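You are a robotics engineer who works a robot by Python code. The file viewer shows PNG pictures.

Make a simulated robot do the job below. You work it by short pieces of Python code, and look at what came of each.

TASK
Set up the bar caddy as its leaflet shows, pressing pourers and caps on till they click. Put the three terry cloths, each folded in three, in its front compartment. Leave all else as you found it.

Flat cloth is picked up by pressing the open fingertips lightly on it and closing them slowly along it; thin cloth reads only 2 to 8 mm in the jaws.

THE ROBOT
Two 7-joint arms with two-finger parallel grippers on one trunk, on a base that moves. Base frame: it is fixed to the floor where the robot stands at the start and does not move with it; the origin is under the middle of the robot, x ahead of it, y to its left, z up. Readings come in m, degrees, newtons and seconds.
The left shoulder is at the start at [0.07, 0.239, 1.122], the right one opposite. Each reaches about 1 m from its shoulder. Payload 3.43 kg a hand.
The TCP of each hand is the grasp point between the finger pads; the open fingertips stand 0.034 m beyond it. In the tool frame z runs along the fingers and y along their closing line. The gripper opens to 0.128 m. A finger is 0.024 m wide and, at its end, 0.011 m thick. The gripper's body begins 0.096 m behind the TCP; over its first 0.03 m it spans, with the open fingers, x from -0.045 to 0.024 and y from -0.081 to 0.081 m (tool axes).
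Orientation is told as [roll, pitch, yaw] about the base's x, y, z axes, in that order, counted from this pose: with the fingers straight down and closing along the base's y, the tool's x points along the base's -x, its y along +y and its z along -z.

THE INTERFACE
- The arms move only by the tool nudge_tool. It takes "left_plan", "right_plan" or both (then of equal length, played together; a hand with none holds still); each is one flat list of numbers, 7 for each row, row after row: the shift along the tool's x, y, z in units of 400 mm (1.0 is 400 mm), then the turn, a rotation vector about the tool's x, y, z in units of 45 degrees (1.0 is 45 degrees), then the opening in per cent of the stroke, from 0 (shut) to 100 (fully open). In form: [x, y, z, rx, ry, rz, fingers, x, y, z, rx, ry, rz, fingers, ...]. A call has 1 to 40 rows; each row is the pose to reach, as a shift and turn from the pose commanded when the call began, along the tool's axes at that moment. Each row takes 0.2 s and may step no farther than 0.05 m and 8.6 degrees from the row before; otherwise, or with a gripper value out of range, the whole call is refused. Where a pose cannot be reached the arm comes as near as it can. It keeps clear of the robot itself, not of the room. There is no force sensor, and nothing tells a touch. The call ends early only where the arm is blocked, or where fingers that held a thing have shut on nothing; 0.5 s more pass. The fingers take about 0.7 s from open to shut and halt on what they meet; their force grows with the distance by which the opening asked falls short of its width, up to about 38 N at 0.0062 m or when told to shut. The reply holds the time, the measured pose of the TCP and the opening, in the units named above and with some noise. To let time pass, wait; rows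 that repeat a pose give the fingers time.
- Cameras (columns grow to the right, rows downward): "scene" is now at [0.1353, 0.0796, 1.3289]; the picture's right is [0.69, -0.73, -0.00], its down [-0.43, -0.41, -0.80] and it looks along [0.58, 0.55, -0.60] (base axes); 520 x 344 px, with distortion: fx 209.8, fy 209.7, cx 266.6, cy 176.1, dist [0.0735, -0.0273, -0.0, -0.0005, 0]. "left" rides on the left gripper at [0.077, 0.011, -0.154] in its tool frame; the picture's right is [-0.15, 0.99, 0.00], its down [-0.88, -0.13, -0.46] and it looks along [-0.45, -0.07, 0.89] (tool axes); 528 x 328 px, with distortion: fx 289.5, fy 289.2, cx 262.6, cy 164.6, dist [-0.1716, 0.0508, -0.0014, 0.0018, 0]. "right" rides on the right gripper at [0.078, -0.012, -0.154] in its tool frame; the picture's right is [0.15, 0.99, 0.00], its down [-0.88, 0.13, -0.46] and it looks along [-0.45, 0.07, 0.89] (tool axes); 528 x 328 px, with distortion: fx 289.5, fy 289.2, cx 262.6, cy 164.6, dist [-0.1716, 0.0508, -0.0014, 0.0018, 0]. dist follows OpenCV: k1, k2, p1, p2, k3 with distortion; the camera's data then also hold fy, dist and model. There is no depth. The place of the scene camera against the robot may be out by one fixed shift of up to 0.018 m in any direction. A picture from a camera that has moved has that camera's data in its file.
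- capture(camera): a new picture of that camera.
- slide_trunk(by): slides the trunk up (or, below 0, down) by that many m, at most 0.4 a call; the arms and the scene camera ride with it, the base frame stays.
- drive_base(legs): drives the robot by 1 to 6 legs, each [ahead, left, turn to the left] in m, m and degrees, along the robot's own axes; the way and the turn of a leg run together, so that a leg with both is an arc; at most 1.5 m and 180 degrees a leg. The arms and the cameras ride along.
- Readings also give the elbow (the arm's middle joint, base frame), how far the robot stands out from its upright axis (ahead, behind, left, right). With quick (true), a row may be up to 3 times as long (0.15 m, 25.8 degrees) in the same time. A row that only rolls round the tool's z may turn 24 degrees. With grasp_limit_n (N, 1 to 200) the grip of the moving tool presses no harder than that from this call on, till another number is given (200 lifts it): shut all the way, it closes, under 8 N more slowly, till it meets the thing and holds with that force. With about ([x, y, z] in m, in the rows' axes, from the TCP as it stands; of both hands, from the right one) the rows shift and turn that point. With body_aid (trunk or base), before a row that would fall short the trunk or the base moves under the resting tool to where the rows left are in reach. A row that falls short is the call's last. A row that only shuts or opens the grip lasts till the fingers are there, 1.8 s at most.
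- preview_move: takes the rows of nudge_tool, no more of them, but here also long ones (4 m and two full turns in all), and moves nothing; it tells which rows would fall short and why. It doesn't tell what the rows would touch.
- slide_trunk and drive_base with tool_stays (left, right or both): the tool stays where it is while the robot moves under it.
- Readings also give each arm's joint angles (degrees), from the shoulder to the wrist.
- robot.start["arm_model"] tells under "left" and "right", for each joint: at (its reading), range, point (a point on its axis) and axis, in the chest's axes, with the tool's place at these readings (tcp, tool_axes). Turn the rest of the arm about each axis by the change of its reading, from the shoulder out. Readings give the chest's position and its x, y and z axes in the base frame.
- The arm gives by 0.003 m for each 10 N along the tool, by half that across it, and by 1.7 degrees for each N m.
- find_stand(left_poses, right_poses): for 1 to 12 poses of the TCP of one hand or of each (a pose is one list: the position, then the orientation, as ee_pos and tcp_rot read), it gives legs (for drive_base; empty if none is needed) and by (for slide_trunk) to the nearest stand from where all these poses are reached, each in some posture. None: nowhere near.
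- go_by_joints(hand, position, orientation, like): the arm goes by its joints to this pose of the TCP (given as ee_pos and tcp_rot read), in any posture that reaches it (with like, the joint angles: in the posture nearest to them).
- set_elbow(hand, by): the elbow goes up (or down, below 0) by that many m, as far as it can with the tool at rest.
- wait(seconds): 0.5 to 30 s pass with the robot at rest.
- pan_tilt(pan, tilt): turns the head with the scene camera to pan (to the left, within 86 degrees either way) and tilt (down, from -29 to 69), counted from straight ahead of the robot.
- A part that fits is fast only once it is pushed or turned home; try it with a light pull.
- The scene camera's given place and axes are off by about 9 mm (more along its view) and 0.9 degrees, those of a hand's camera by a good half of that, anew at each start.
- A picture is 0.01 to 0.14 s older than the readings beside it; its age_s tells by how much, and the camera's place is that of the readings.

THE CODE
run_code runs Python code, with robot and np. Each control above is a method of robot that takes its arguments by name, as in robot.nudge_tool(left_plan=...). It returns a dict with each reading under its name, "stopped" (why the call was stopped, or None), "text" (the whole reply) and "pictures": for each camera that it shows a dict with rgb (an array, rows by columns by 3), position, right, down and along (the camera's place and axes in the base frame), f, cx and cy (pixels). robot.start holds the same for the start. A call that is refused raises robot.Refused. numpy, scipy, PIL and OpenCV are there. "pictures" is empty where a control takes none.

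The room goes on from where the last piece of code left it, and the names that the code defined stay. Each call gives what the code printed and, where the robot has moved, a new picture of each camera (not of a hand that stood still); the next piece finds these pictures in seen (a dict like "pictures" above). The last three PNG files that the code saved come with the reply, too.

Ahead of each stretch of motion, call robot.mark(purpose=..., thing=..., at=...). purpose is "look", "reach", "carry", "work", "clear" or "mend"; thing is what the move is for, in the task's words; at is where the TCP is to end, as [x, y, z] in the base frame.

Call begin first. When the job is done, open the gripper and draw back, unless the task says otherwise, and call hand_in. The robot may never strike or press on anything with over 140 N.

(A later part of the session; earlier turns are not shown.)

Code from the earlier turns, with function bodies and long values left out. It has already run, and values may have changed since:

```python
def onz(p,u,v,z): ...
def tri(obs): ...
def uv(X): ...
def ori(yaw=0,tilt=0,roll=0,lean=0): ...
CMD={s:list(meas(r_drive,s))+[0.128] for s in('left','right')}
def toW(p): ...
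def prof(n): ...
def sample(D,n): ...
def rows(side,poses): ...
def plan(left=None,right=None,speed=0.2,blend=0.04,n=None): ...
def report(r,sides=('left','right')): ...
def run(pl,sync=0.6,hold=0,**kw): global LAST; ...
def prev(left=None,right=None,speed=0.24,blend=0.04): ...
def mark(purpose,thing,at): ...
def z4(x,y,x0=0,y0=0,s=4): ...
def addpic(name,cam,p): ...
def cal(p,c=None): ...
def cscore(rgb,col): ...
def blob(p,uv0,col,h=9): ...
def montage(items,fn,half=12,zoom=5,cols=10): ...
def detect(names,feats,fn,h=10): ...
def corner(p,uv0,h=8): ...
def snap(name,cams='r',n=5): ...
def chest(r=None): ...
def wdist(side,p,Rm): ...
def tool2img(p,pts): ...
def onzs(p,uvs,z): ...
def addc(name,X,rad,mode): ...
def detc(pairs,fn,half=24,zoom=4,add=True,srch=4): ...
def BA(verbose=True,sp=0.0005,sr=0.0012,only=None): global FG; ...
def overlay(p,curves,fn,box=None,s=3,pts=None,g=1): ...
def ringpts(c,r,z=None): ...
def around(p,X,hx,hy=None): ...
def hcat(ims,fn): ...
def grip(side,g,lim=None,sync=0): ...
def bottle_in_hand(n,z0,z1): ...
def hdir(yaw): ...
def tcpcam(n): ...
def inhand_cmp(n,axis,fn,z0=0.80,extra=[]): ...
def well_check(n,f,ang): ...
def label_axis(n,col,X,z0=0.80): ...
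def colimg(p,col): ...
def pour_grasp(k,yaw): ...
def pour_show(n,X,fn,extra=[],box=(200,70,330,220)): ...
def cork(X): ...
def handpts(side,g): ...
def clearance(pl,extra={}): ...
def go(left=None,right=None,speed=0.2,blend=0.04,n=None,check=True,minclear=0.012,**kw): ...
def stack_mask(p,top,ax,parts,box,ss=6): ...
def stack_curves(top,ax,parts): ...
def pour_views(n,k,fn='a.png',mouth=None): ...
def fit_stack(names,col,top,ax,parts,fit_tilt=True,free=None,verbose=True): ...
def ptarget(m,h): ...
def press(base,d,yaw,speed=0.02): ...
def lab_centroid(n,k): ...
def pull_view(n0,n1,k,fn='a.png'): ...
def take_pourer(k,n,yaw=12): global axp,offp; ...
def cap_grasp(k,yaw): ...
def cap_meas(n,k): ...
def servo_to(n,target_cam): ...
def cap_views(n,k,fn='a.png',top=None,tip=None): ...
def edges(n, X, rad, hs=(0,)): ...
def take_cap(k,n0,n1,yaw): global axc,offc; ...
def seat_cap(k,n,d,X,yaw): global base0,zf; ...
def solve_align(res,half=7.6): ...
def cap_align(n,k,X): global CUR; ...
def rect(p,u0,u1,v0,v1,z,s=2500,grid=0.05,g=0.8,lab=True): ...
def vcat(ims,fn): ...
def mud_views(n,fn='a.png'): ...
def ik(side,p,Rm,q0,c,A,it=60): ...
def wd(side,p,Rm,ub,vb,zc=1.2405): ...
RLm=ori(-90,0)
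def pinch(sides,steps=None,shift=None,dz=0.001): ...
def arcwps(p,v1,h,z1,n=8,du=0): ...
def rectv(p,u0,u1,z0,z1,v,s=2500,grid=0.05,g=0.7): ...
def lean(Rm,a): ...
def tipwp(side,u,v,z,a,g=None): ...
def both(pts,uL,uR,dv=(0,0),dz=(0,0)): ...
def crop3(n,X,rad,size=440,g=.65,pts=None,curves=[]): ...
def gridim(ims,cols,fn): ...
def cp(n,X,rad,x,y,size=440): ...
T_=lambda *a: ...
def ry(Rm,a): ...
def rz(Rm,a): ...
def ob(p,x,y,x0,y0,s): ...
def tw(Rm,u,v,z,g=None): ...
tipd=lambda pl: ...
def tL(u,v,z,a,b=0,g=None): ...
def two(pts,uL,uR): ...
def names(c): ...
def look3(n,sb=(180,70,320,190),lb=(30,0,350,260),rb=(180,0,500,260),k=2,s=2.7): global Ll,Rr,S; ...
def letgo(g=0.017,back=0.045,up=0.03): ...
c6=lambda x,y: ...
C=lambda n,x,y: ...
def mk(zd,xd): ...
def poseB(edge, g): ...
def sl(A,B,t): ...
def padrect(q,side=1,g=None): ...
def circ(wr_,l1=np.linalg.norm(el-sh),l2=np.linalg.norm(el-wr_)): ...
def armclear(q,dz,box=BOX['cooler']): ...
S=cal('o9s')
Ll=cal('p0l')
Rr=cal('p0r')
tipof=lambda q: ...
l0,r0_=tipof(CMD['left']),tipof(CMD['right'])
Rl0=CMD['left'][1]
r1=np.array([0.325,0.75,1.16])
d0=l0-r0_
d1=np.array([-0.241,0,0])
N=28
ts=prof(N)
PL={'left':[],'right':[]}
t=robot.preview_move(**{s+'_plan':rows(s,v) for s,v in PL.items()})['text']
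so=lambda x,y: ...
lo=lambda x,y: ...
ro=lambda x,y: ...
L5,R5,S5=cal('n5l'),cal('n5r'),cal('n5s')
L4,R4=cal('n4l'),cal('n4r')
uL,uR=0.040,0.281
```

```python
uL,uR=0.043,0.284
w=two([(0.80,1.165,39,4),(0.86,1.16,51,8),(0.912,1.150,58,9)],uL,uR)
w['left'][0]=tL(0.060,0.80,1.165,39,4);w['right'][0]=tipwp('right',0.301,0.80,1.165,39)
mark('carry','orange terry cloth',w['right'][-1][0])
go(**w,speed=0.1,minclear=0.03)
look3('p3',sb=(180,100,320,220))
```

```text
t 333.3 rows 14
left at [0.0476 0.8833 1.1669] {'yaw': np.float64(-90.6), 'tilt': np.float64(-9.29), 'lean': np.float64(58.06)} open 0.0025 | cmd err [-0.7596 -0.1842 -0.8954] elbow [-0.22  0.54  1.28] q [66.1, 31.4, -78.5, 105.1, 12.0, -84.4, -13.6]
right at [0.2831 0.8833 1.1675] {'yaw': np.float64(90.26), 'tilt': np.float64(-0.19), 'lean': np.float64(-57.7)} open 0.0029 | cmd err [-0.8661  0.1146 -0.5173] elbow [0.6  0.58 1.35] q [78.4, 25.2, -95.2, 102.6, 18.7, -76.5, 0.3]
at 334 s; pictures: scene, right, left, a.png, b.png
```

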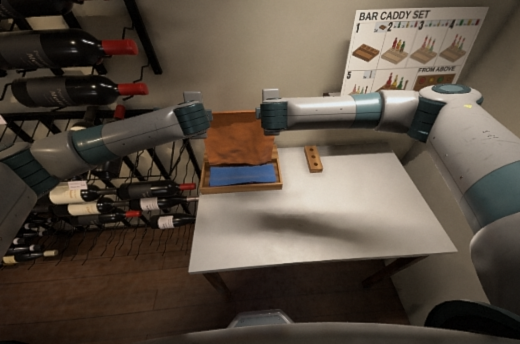

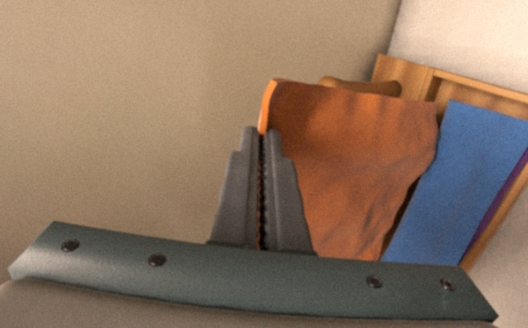

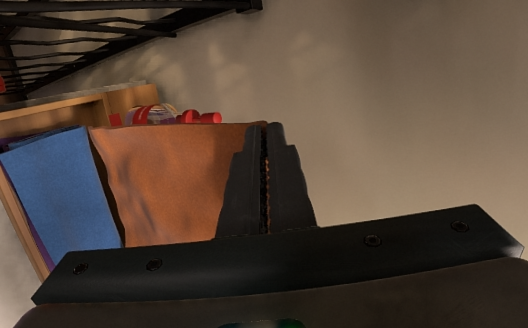

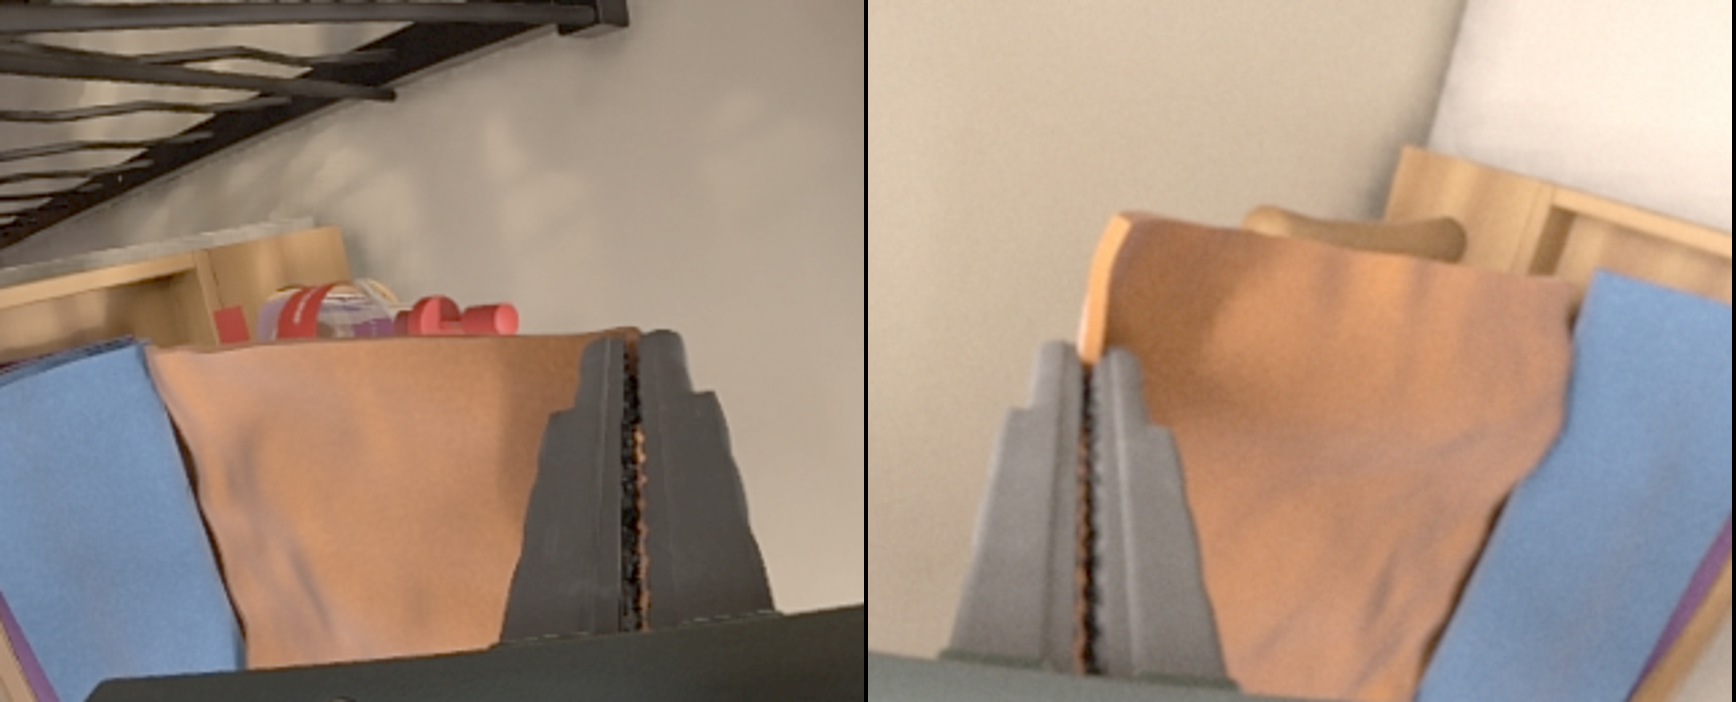

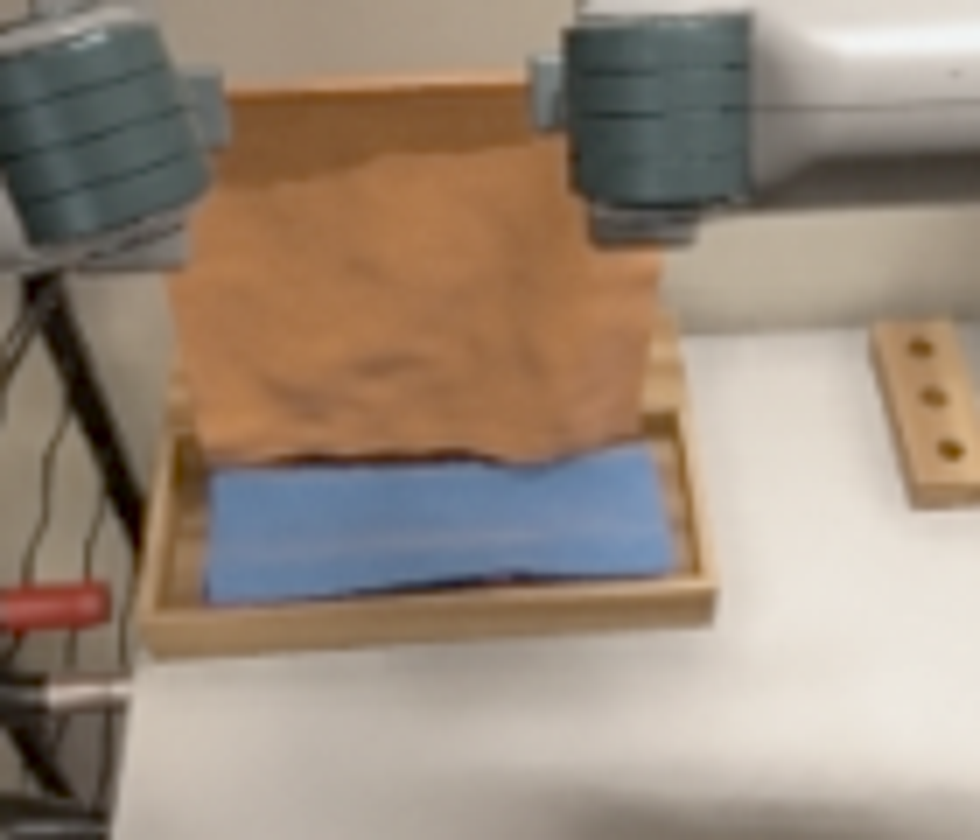

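```python
w=two([(0.912,1.138,57,9),(0.889,1.119,53,8),(0.815,1.040,38,5)],uL,uR)
mark('work','orange terry cloth',w['right'][-1][0])
go(**w,speed=0.08,blend=0.015,minclear=0.02)
look3('p4',sb=(180,100,320,220),lb=(120,40,320,240),rb=(200,40,400,240),s=4.3)
hcat([rect(Ll,-0.03,0.2,0.76,1.0,0.853,s=3000),rect(Rr,0.13,0.36,0.76,1.0,0.853,s=3000)],'c.png')
```

```text
t 337.6 rows 12
left at [0.0466 0.7949 1.0671] {'yaw': np.float64(-89.77), 'tilt': np.float64(-4.82), 'lean': np.float64(38.0)} open 0.0025 | cmd err [0.6395 0.7952 0.4096] elbow [-0.24  0.51  1.25] q [60.7, 34.6, -78.7, 109.9, 27.6, -85.8, -15.2]
right at [0.285  0.7945 1.0667] {'yaw': np.float64(89.92), 'tilt': np.float64(0.13), 'lean': np.float64(-38.4)} open 0.0029 | cmd err [ 1.0199  0.457  -0.0924] elbow [0.61 0.57 1.32] q [73.9, 26.1, -96.9, 106.7, 32.7, -78.6, 0.2]
at 338 s; pictures: scene, right, left, a.png, b.png, c.png
```

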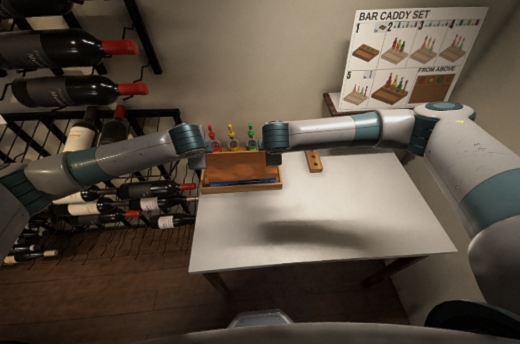

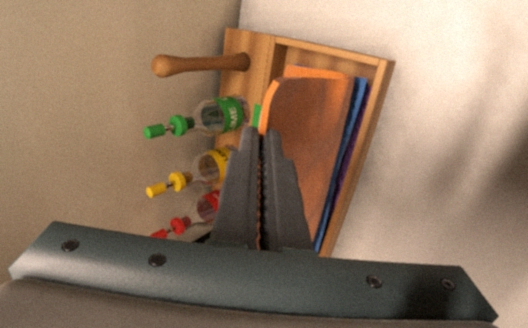

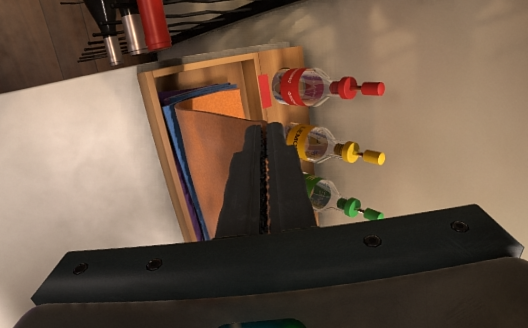

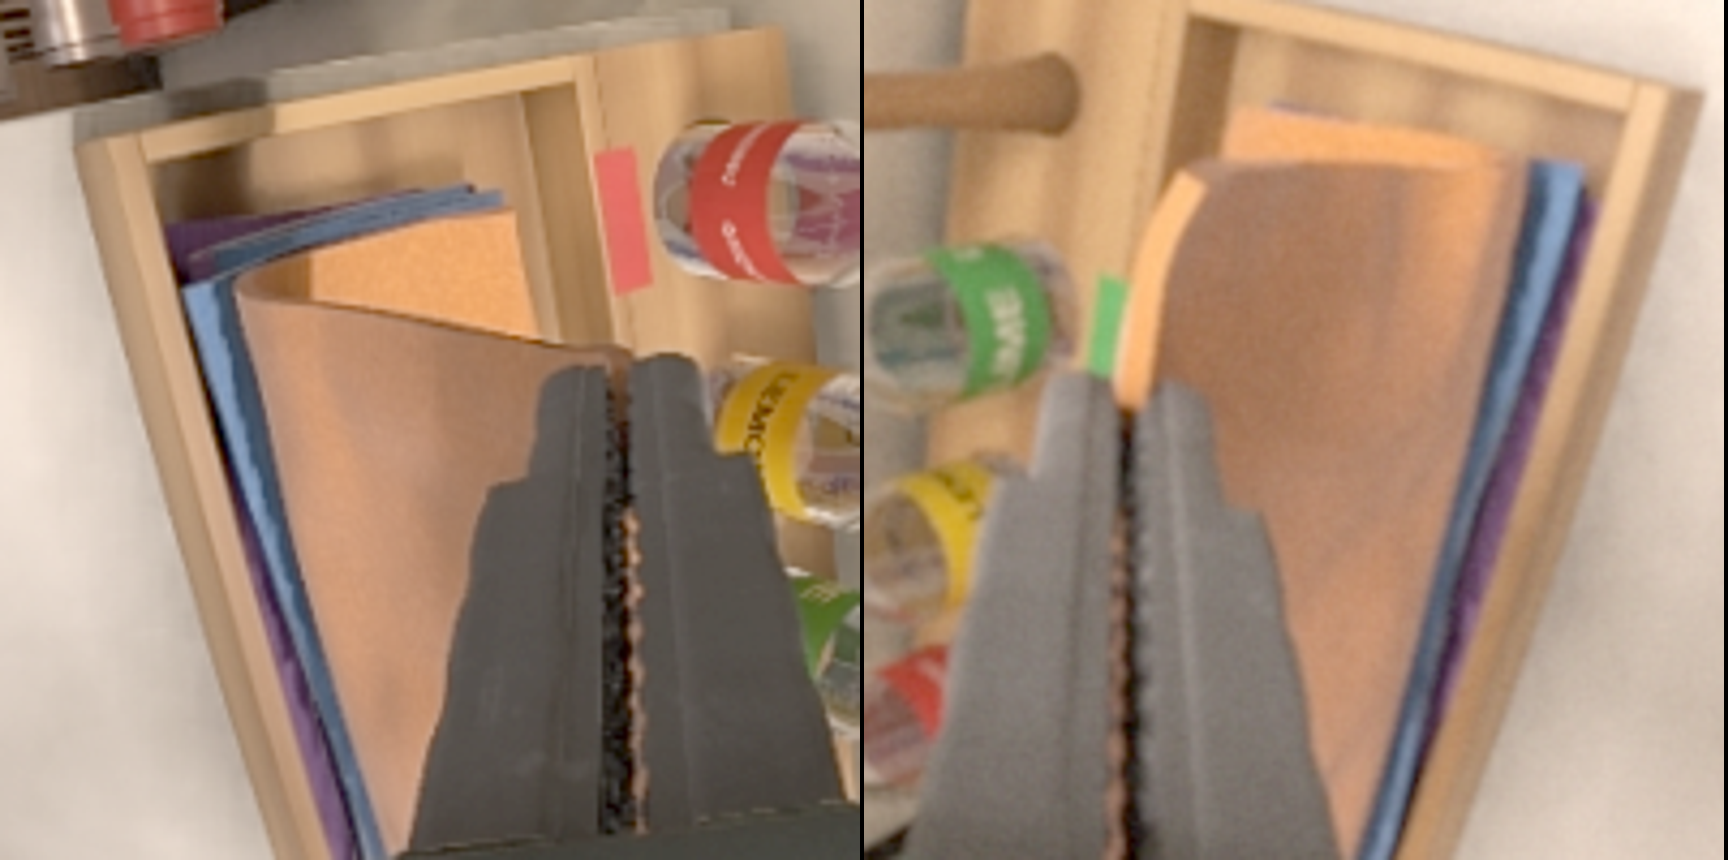

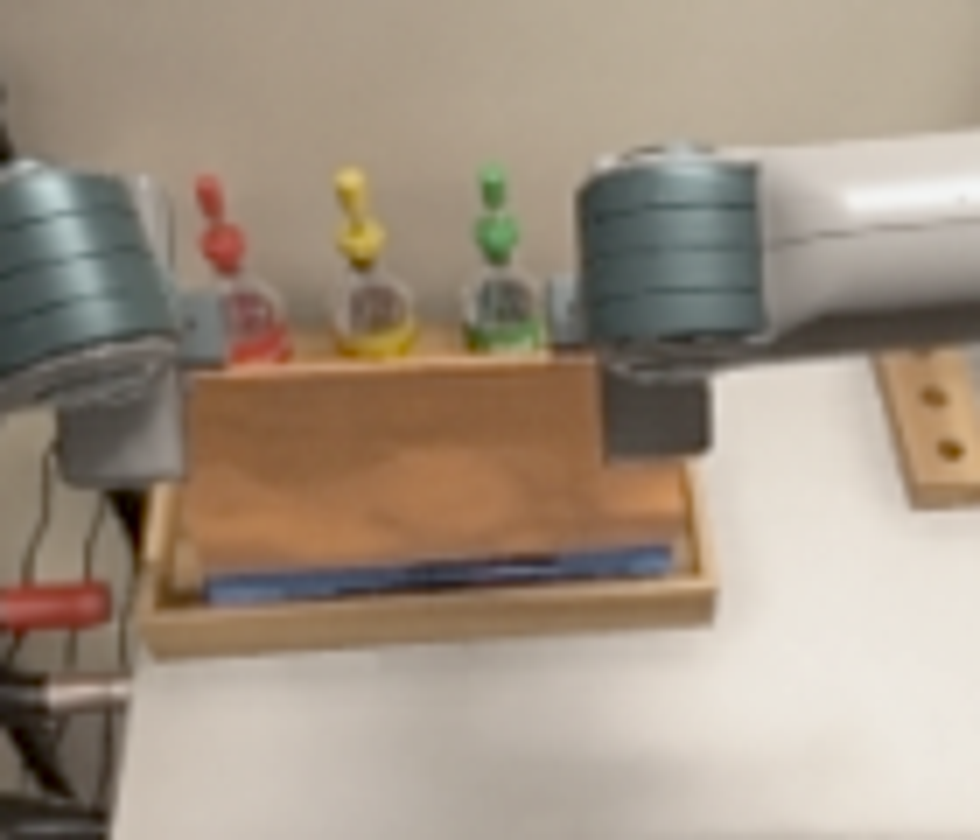

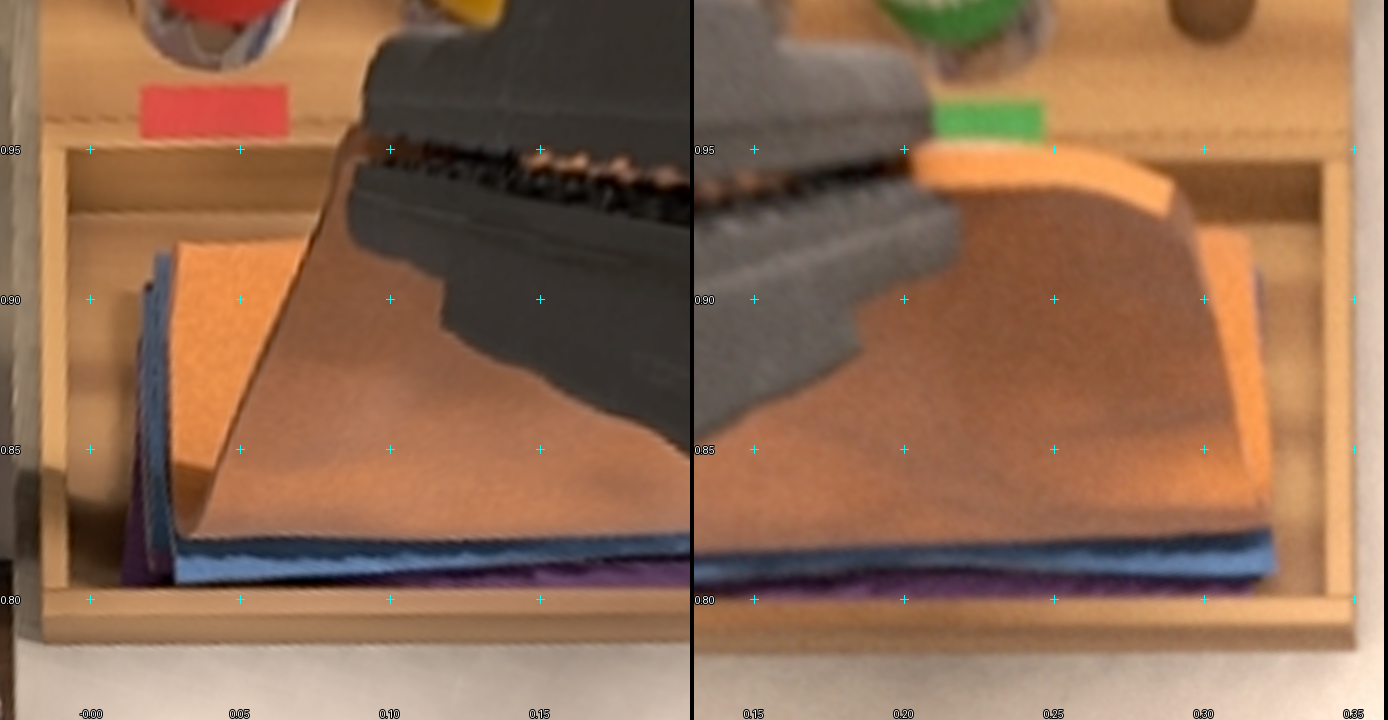

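```python
uL,uR=0.039,0.280
w=two([(0.856,1.017,34,5),(0.897,0.985,29,6),(0.925,0.941,25,6)],uL,uR)
w['left'][0]=tL(0.041,0.856,1.017,34,5);w['right'][0]=tipwp('right',0.282,0.856,1.017,34)
mark('work','orange terry cloth',w['right'][-1][0])
go(**w,speed=0.08,blend=0.02,minclear=0.02)
look3('p5',sb=(180,100,320,220),lb=(100,20,320,240),rb=(200,20,420,240),s=4)
hcat([rect(Ll,-0.03,0.2,0.76,1.0,0.86,s=3000),rect(Rr,0.13,0.36,0.76,1.0,0.86,s=3000)],'c.png')
```

```text
clearance {('left', 'rackL2'): 0.044, ('left', 'bottles'): 0.047}
t 340.7 rows 13
left at [0.043  0.9107 0.9717] {'yaw': np.float64(-90.02), 'tilt': np.float64(-5.87), 'lean': np.float64(25.38)} open 0.0025 | cmd err [0.4164 0.0018 0.0543] elbow [-0.15  0.56  1.25] q [62.9, 21.3, -78.8, 69.1, 42.0, -69.8, -35.7]
right at [0.2809 0.9105 0.9711] {'yaw': np.float64(90.15), 'tilt': np.float64(0.11), 'lean': np.float64(-25.1)} open 0.0029 | cmd err [ 0.8668 -0.1162 -0.7145] elbow [0.52 0.59 1.29] q [70.6, 13.8, -94.1, 64.7, 53.0, -60.6, -27.5]
at 341 s; pictures: scene, right, left, a.png, b.png, c.png
```

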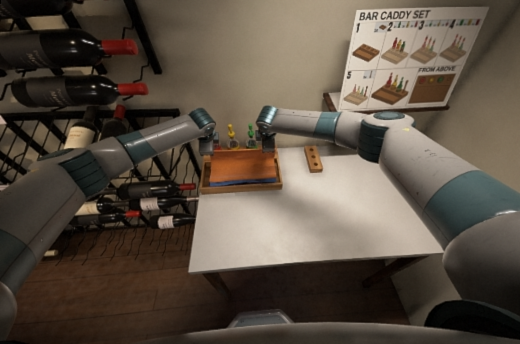

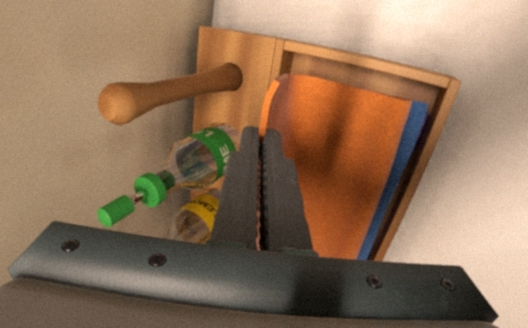

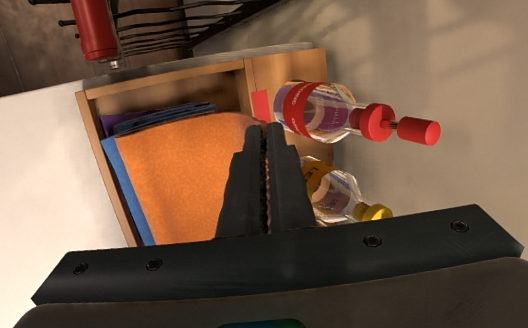

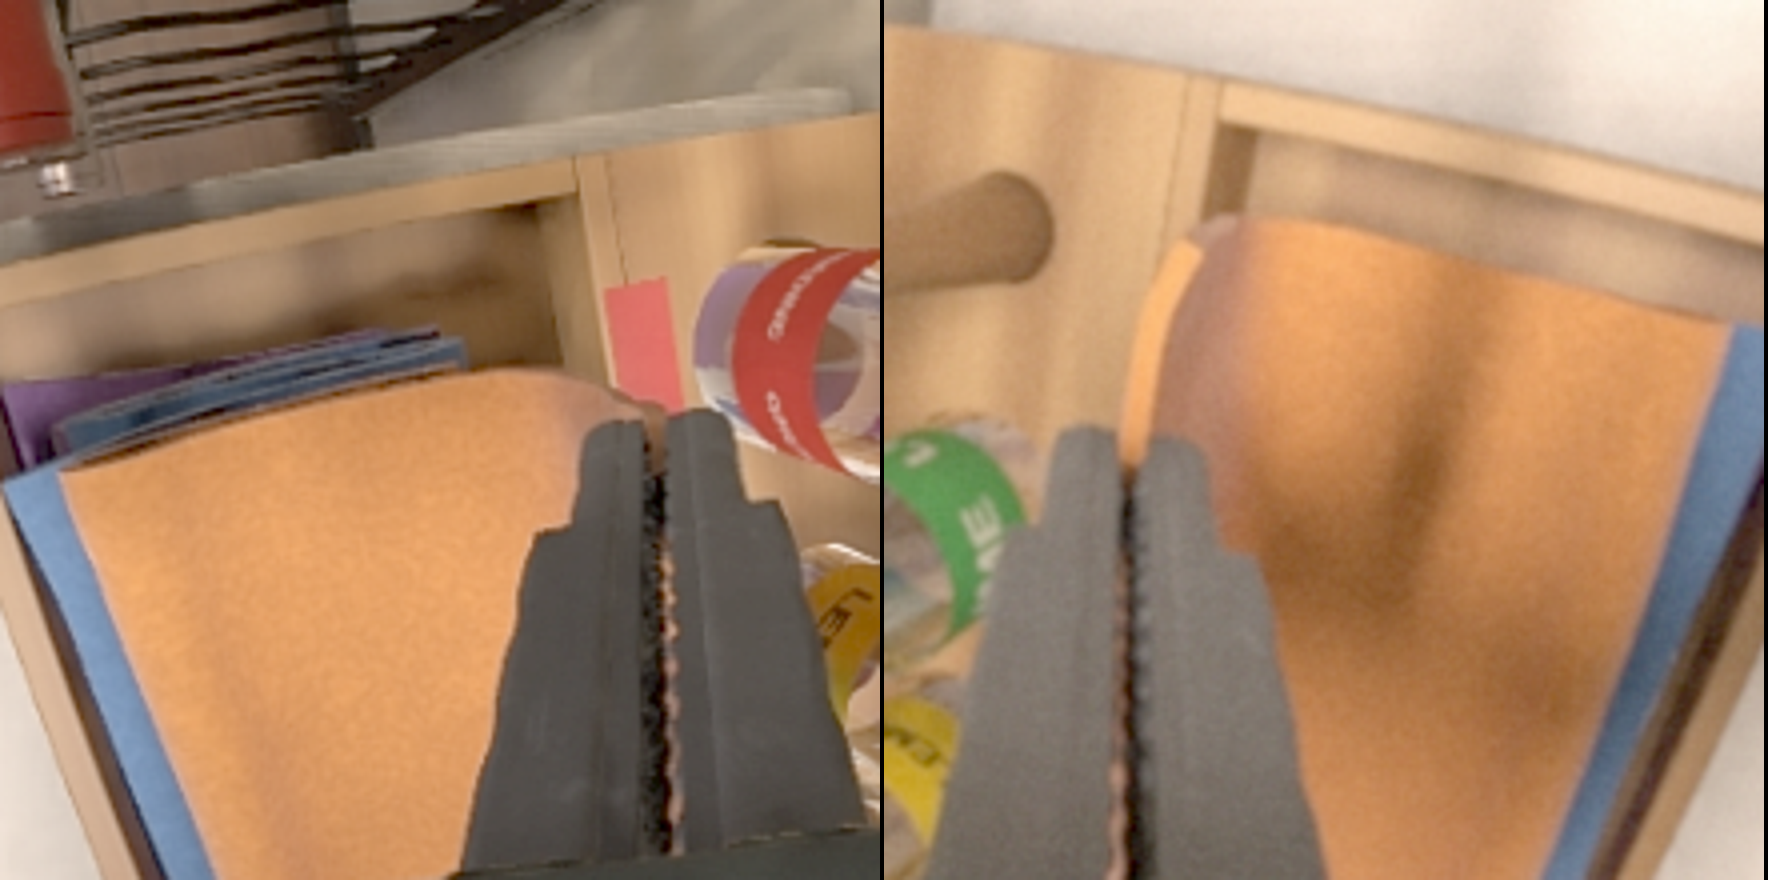

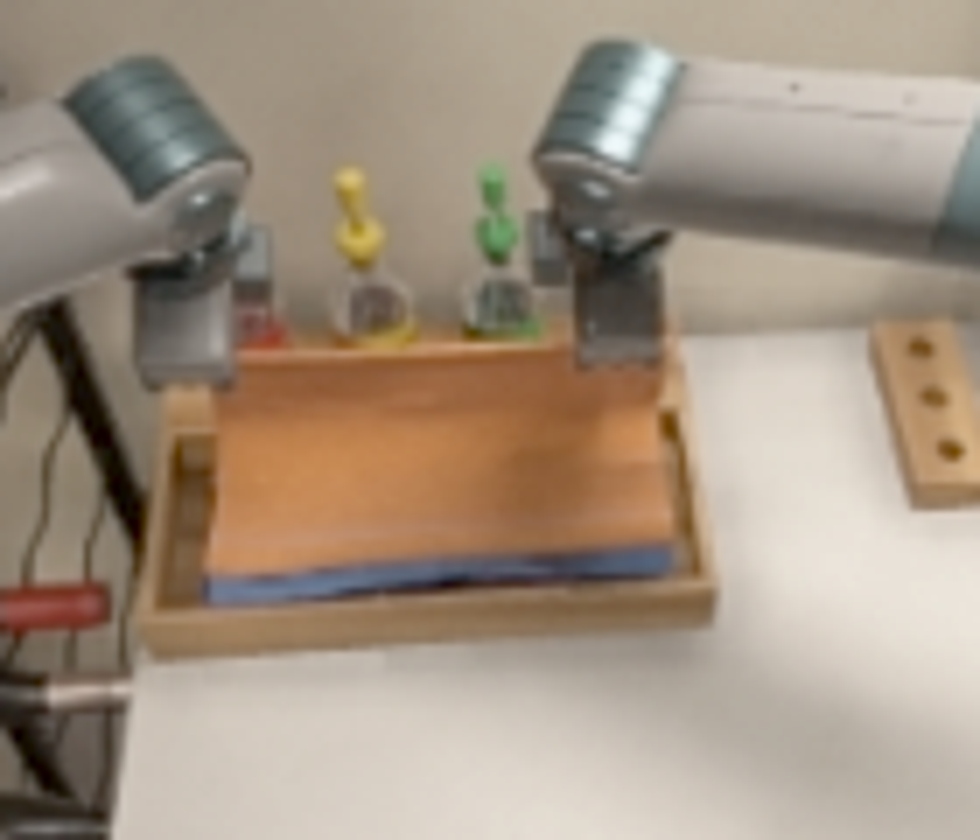

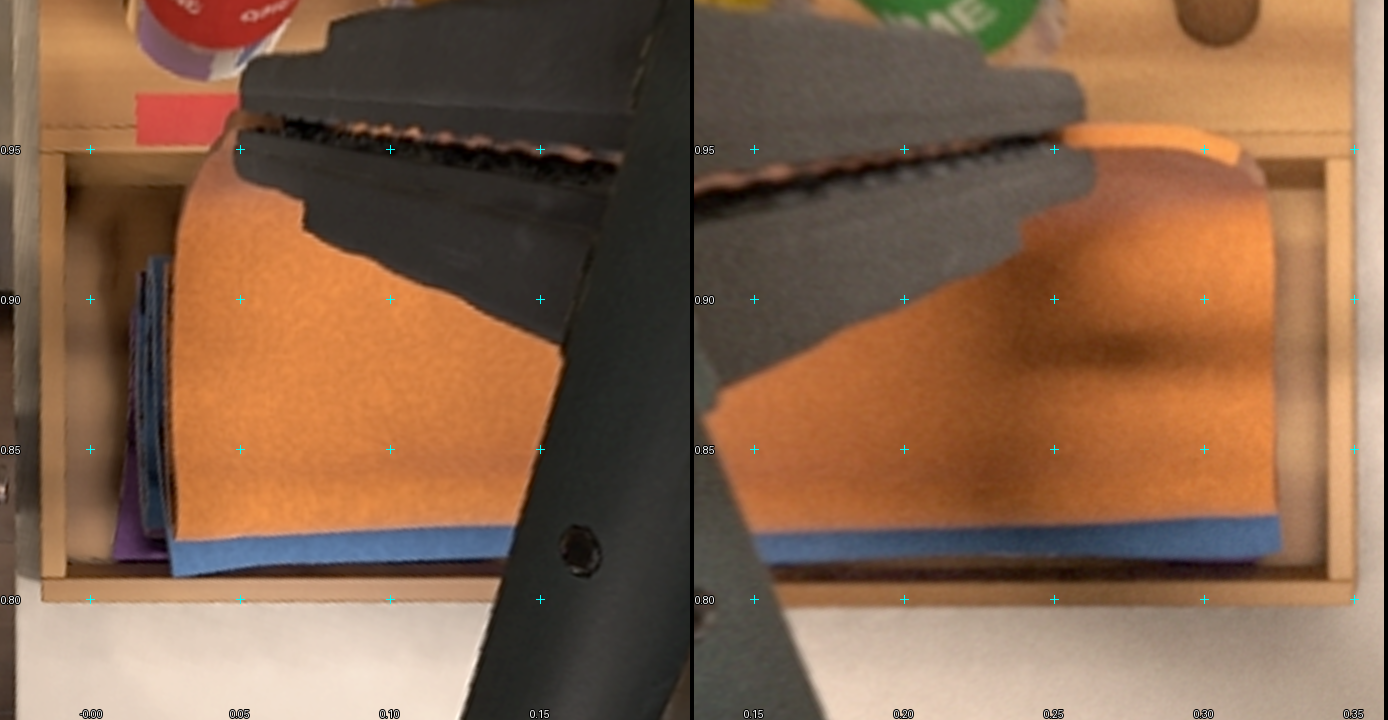

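```python
w=two([(0.909,0.930,27,6),(0.874,0.919,32,6),(0.852,0.897,38,6),(0.841,0.875,42,6)],uL,uR)
mark('work','orange terry cloth',w['right'][-1][0])
go(**w,speed=0.07,blend=0.012,minclear=0.02,sync=0)
look3('p6',sb=(180,100,320,220),lb=(140,20,360,240),rb=(160,20,380,240),s=4)
hcat([rect(Ll,-0.03,0.2,0.76,1.0,0.865,s=3000),rect(Rr,0.13,0.36,0.76,1.0,0.865,s=3000)],'c.png')
```

```text
clearance {('left', 'rackL'): 0.049, ('left', 'rackL2'): 0.044, ('left', 'bottles'): 0.048}
t 343.7 rows 12
left at [0.0429 0.8188 0.9007] {'yaw': np.float64(-89.72), 'tilt': np.float64(-5.89), 'lean': np.float64(41.65)} open 0.0025 | cmd err [0.3451 0.4173 0.5715] elbow [-0.21  0.49  1.18] q [49.4, 28.8, -83.8, 89.0, 10.6, -67.6, -10.6]
right at [0.2802 0.8181 0.9006] {'yaw': np.float64(89.69), 'tilt': np.float64(-0.13), 'lean': np.float64(-41.8)} open 0.0029 | cmd err [ 0.2213 -0.1025  0.3331] elbow [0.57 0.54 1.22] q [60.1, 19.9, -101.1, 85.4, 15.7, -63.9, 3.9]
at 344 s; pictures: scene, right, left, a.png, b.png, c.png
```

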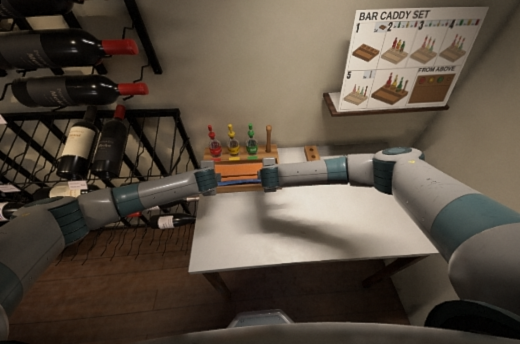

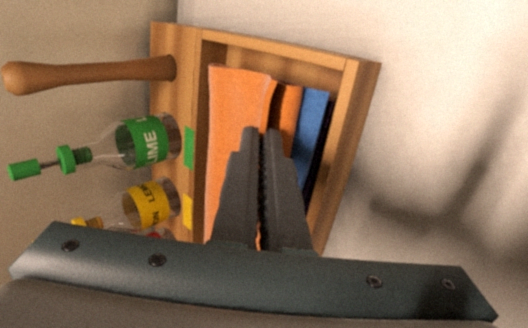

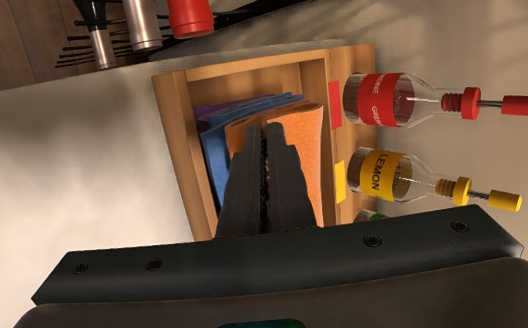

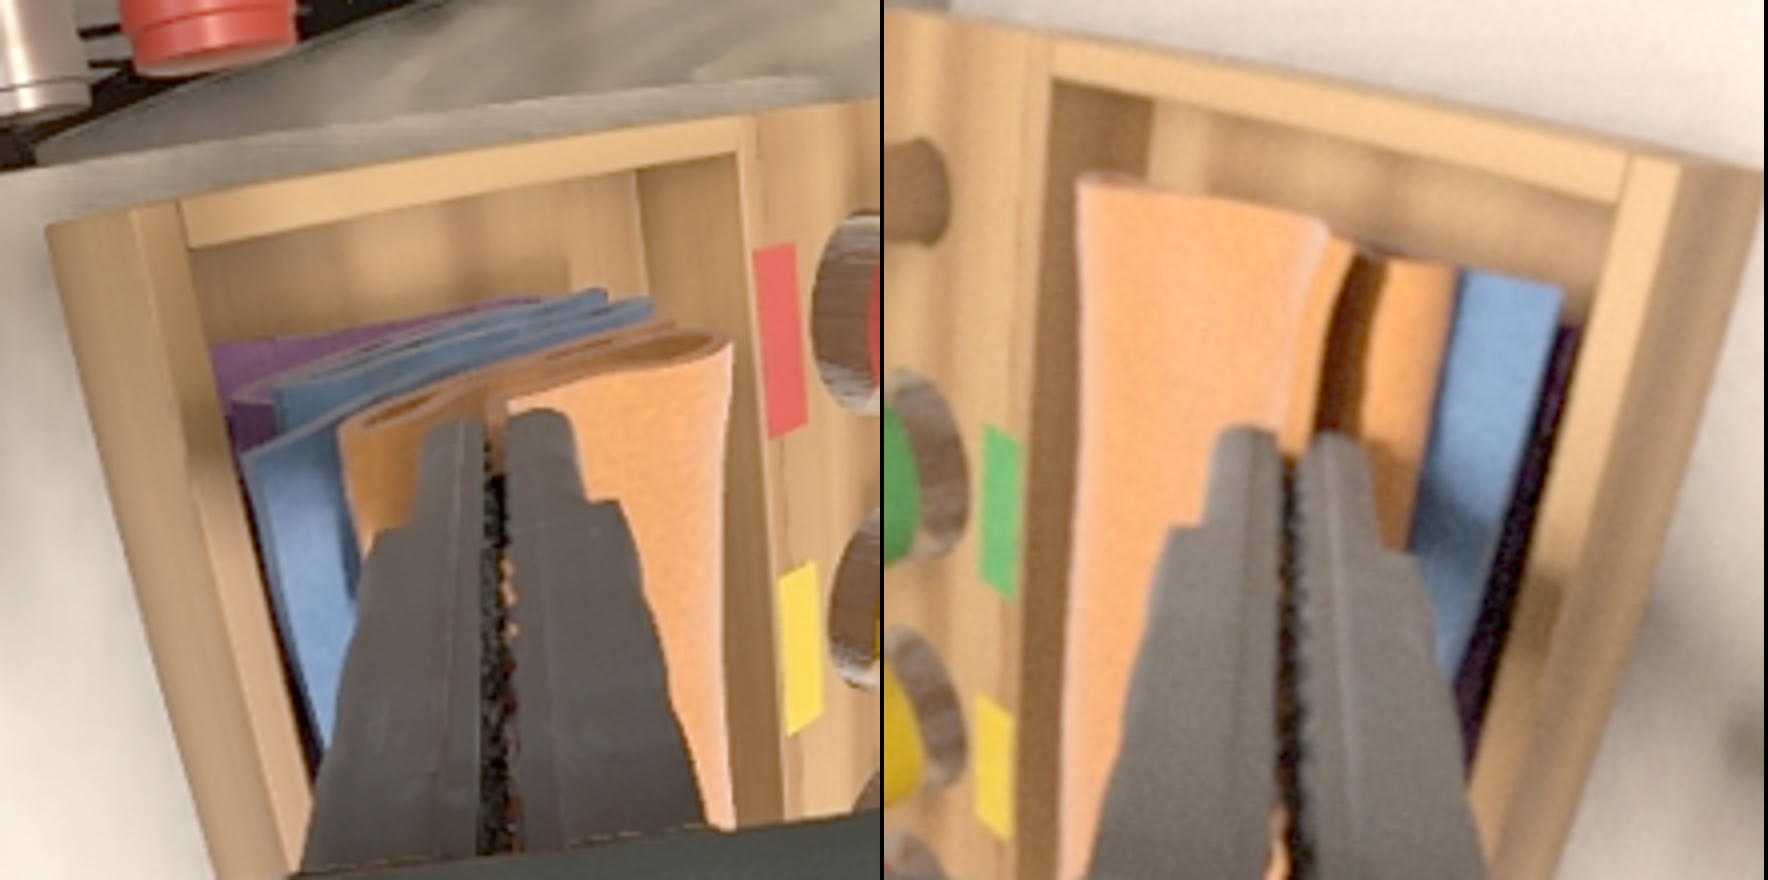

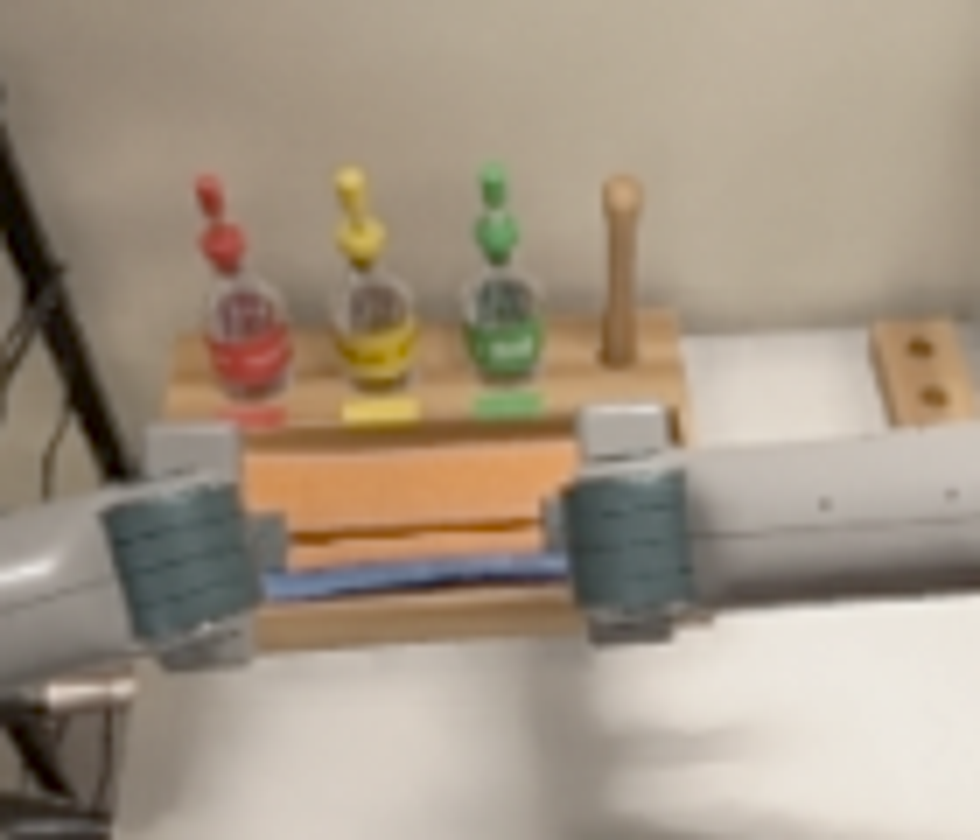

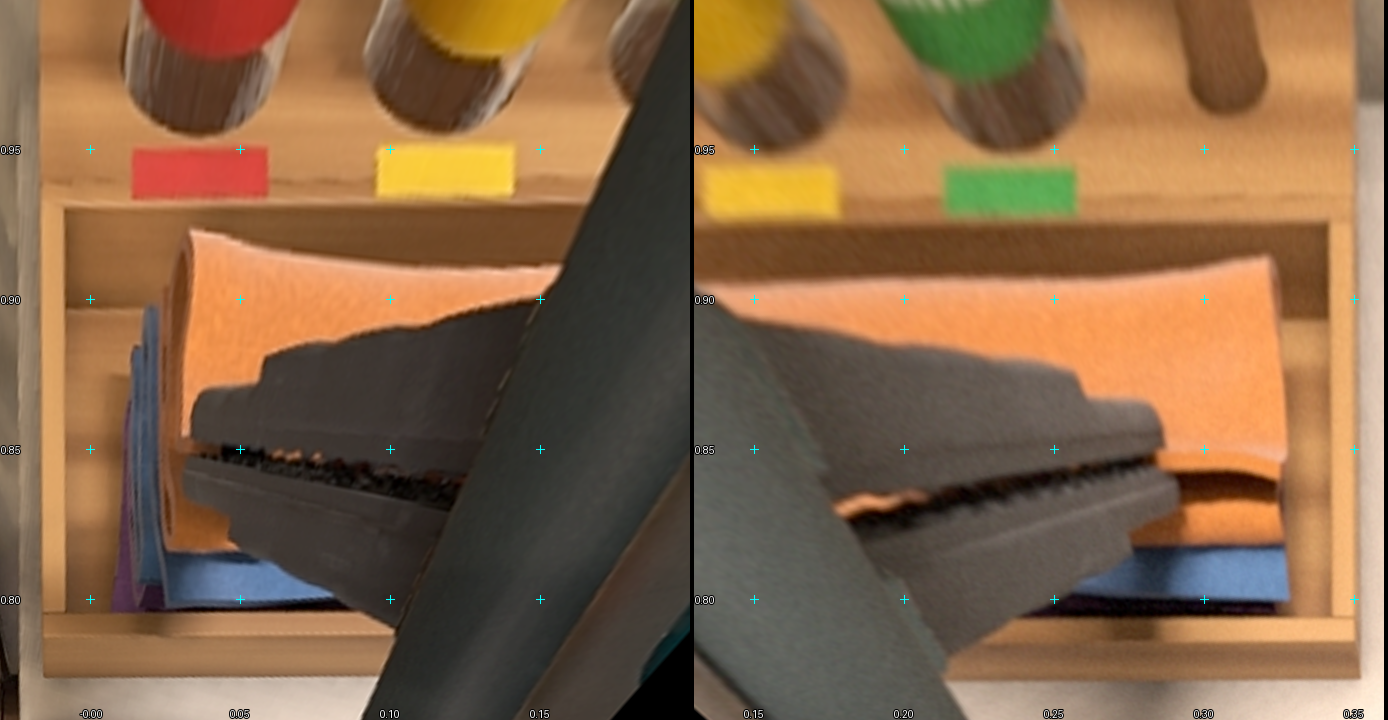

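```python
mark('clear','orange terry cloth',CMD['right'][0]-0.075*CMD['right'][1][:,2]+[0.01,0,0.03])
letgo()
look3('p7',sb=(180,100,320,220),lb=(100,20,340,240),rb=(180,20,420,240),s=3.6)
hcat([rect(Ll,-0.03,0.2,0.76,1.0,0.865,s=3000),rect(Rr,0.13,0.36,0.76,1.0,0.865,s=3000)],'c.png')
```

```text
t 344.9 rows 3
left at [0.0428 0.8223 0.9044] {'yaw': np.float64(-89.72), 'tilt': np.float64(-5.89), 'lean': np.float64(41.65)} open 0.0166 | cmd err [ 0.2215 -0.2351  0.5244] elbow [-0.2   0.49  1.18] q [49.7, 28.7, -83.5, 88.9, 11.1, -67.5, -11.0]
right at [0.2807 0.8223 0.9044] {'yaw': np.float64(89.78), 'tilt': np.float64(-0.27), 'lean': np.float64(-41.7)} open 0.0168 | cmd err [ 0.6897 -0.0843  0.3859] elbow [0.57 0.55 1.22] q [60.5, 19.8, -100.9, 85.1, 16.4, -63.7, 3.3]
t 347.4 rows 9
left at [0.0612 0.7731 0.9902] {'yaw': np.float64(-90.0), 'tilt': np.float64(-6.16), 'lean': np.float64(41.64)} open 0.0306 | cmd err [0.8434 0.5107 0.8938] elbow [-0.23  0.49  1.2 ] q [52.0, 31.9, -81.5, 107.1, 13.8, -83.2, -10.8]
right at [0.2904 0.7724 0.99  ] {'yaw': np.float64(89.7), 'tilt': np.float64(0.0), 'lean': np.float64(-41.7)} open 0.0303 | cmd err [0.3889 0.2003 0.2501] elbow [0.61 0.55 1.26] q [65.0, 26.0, -99.2, 105.0, 19.3, -76.9, 4.4]
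at 347 s; pictures: scene, right, left, a.png, b.png, c.png
```

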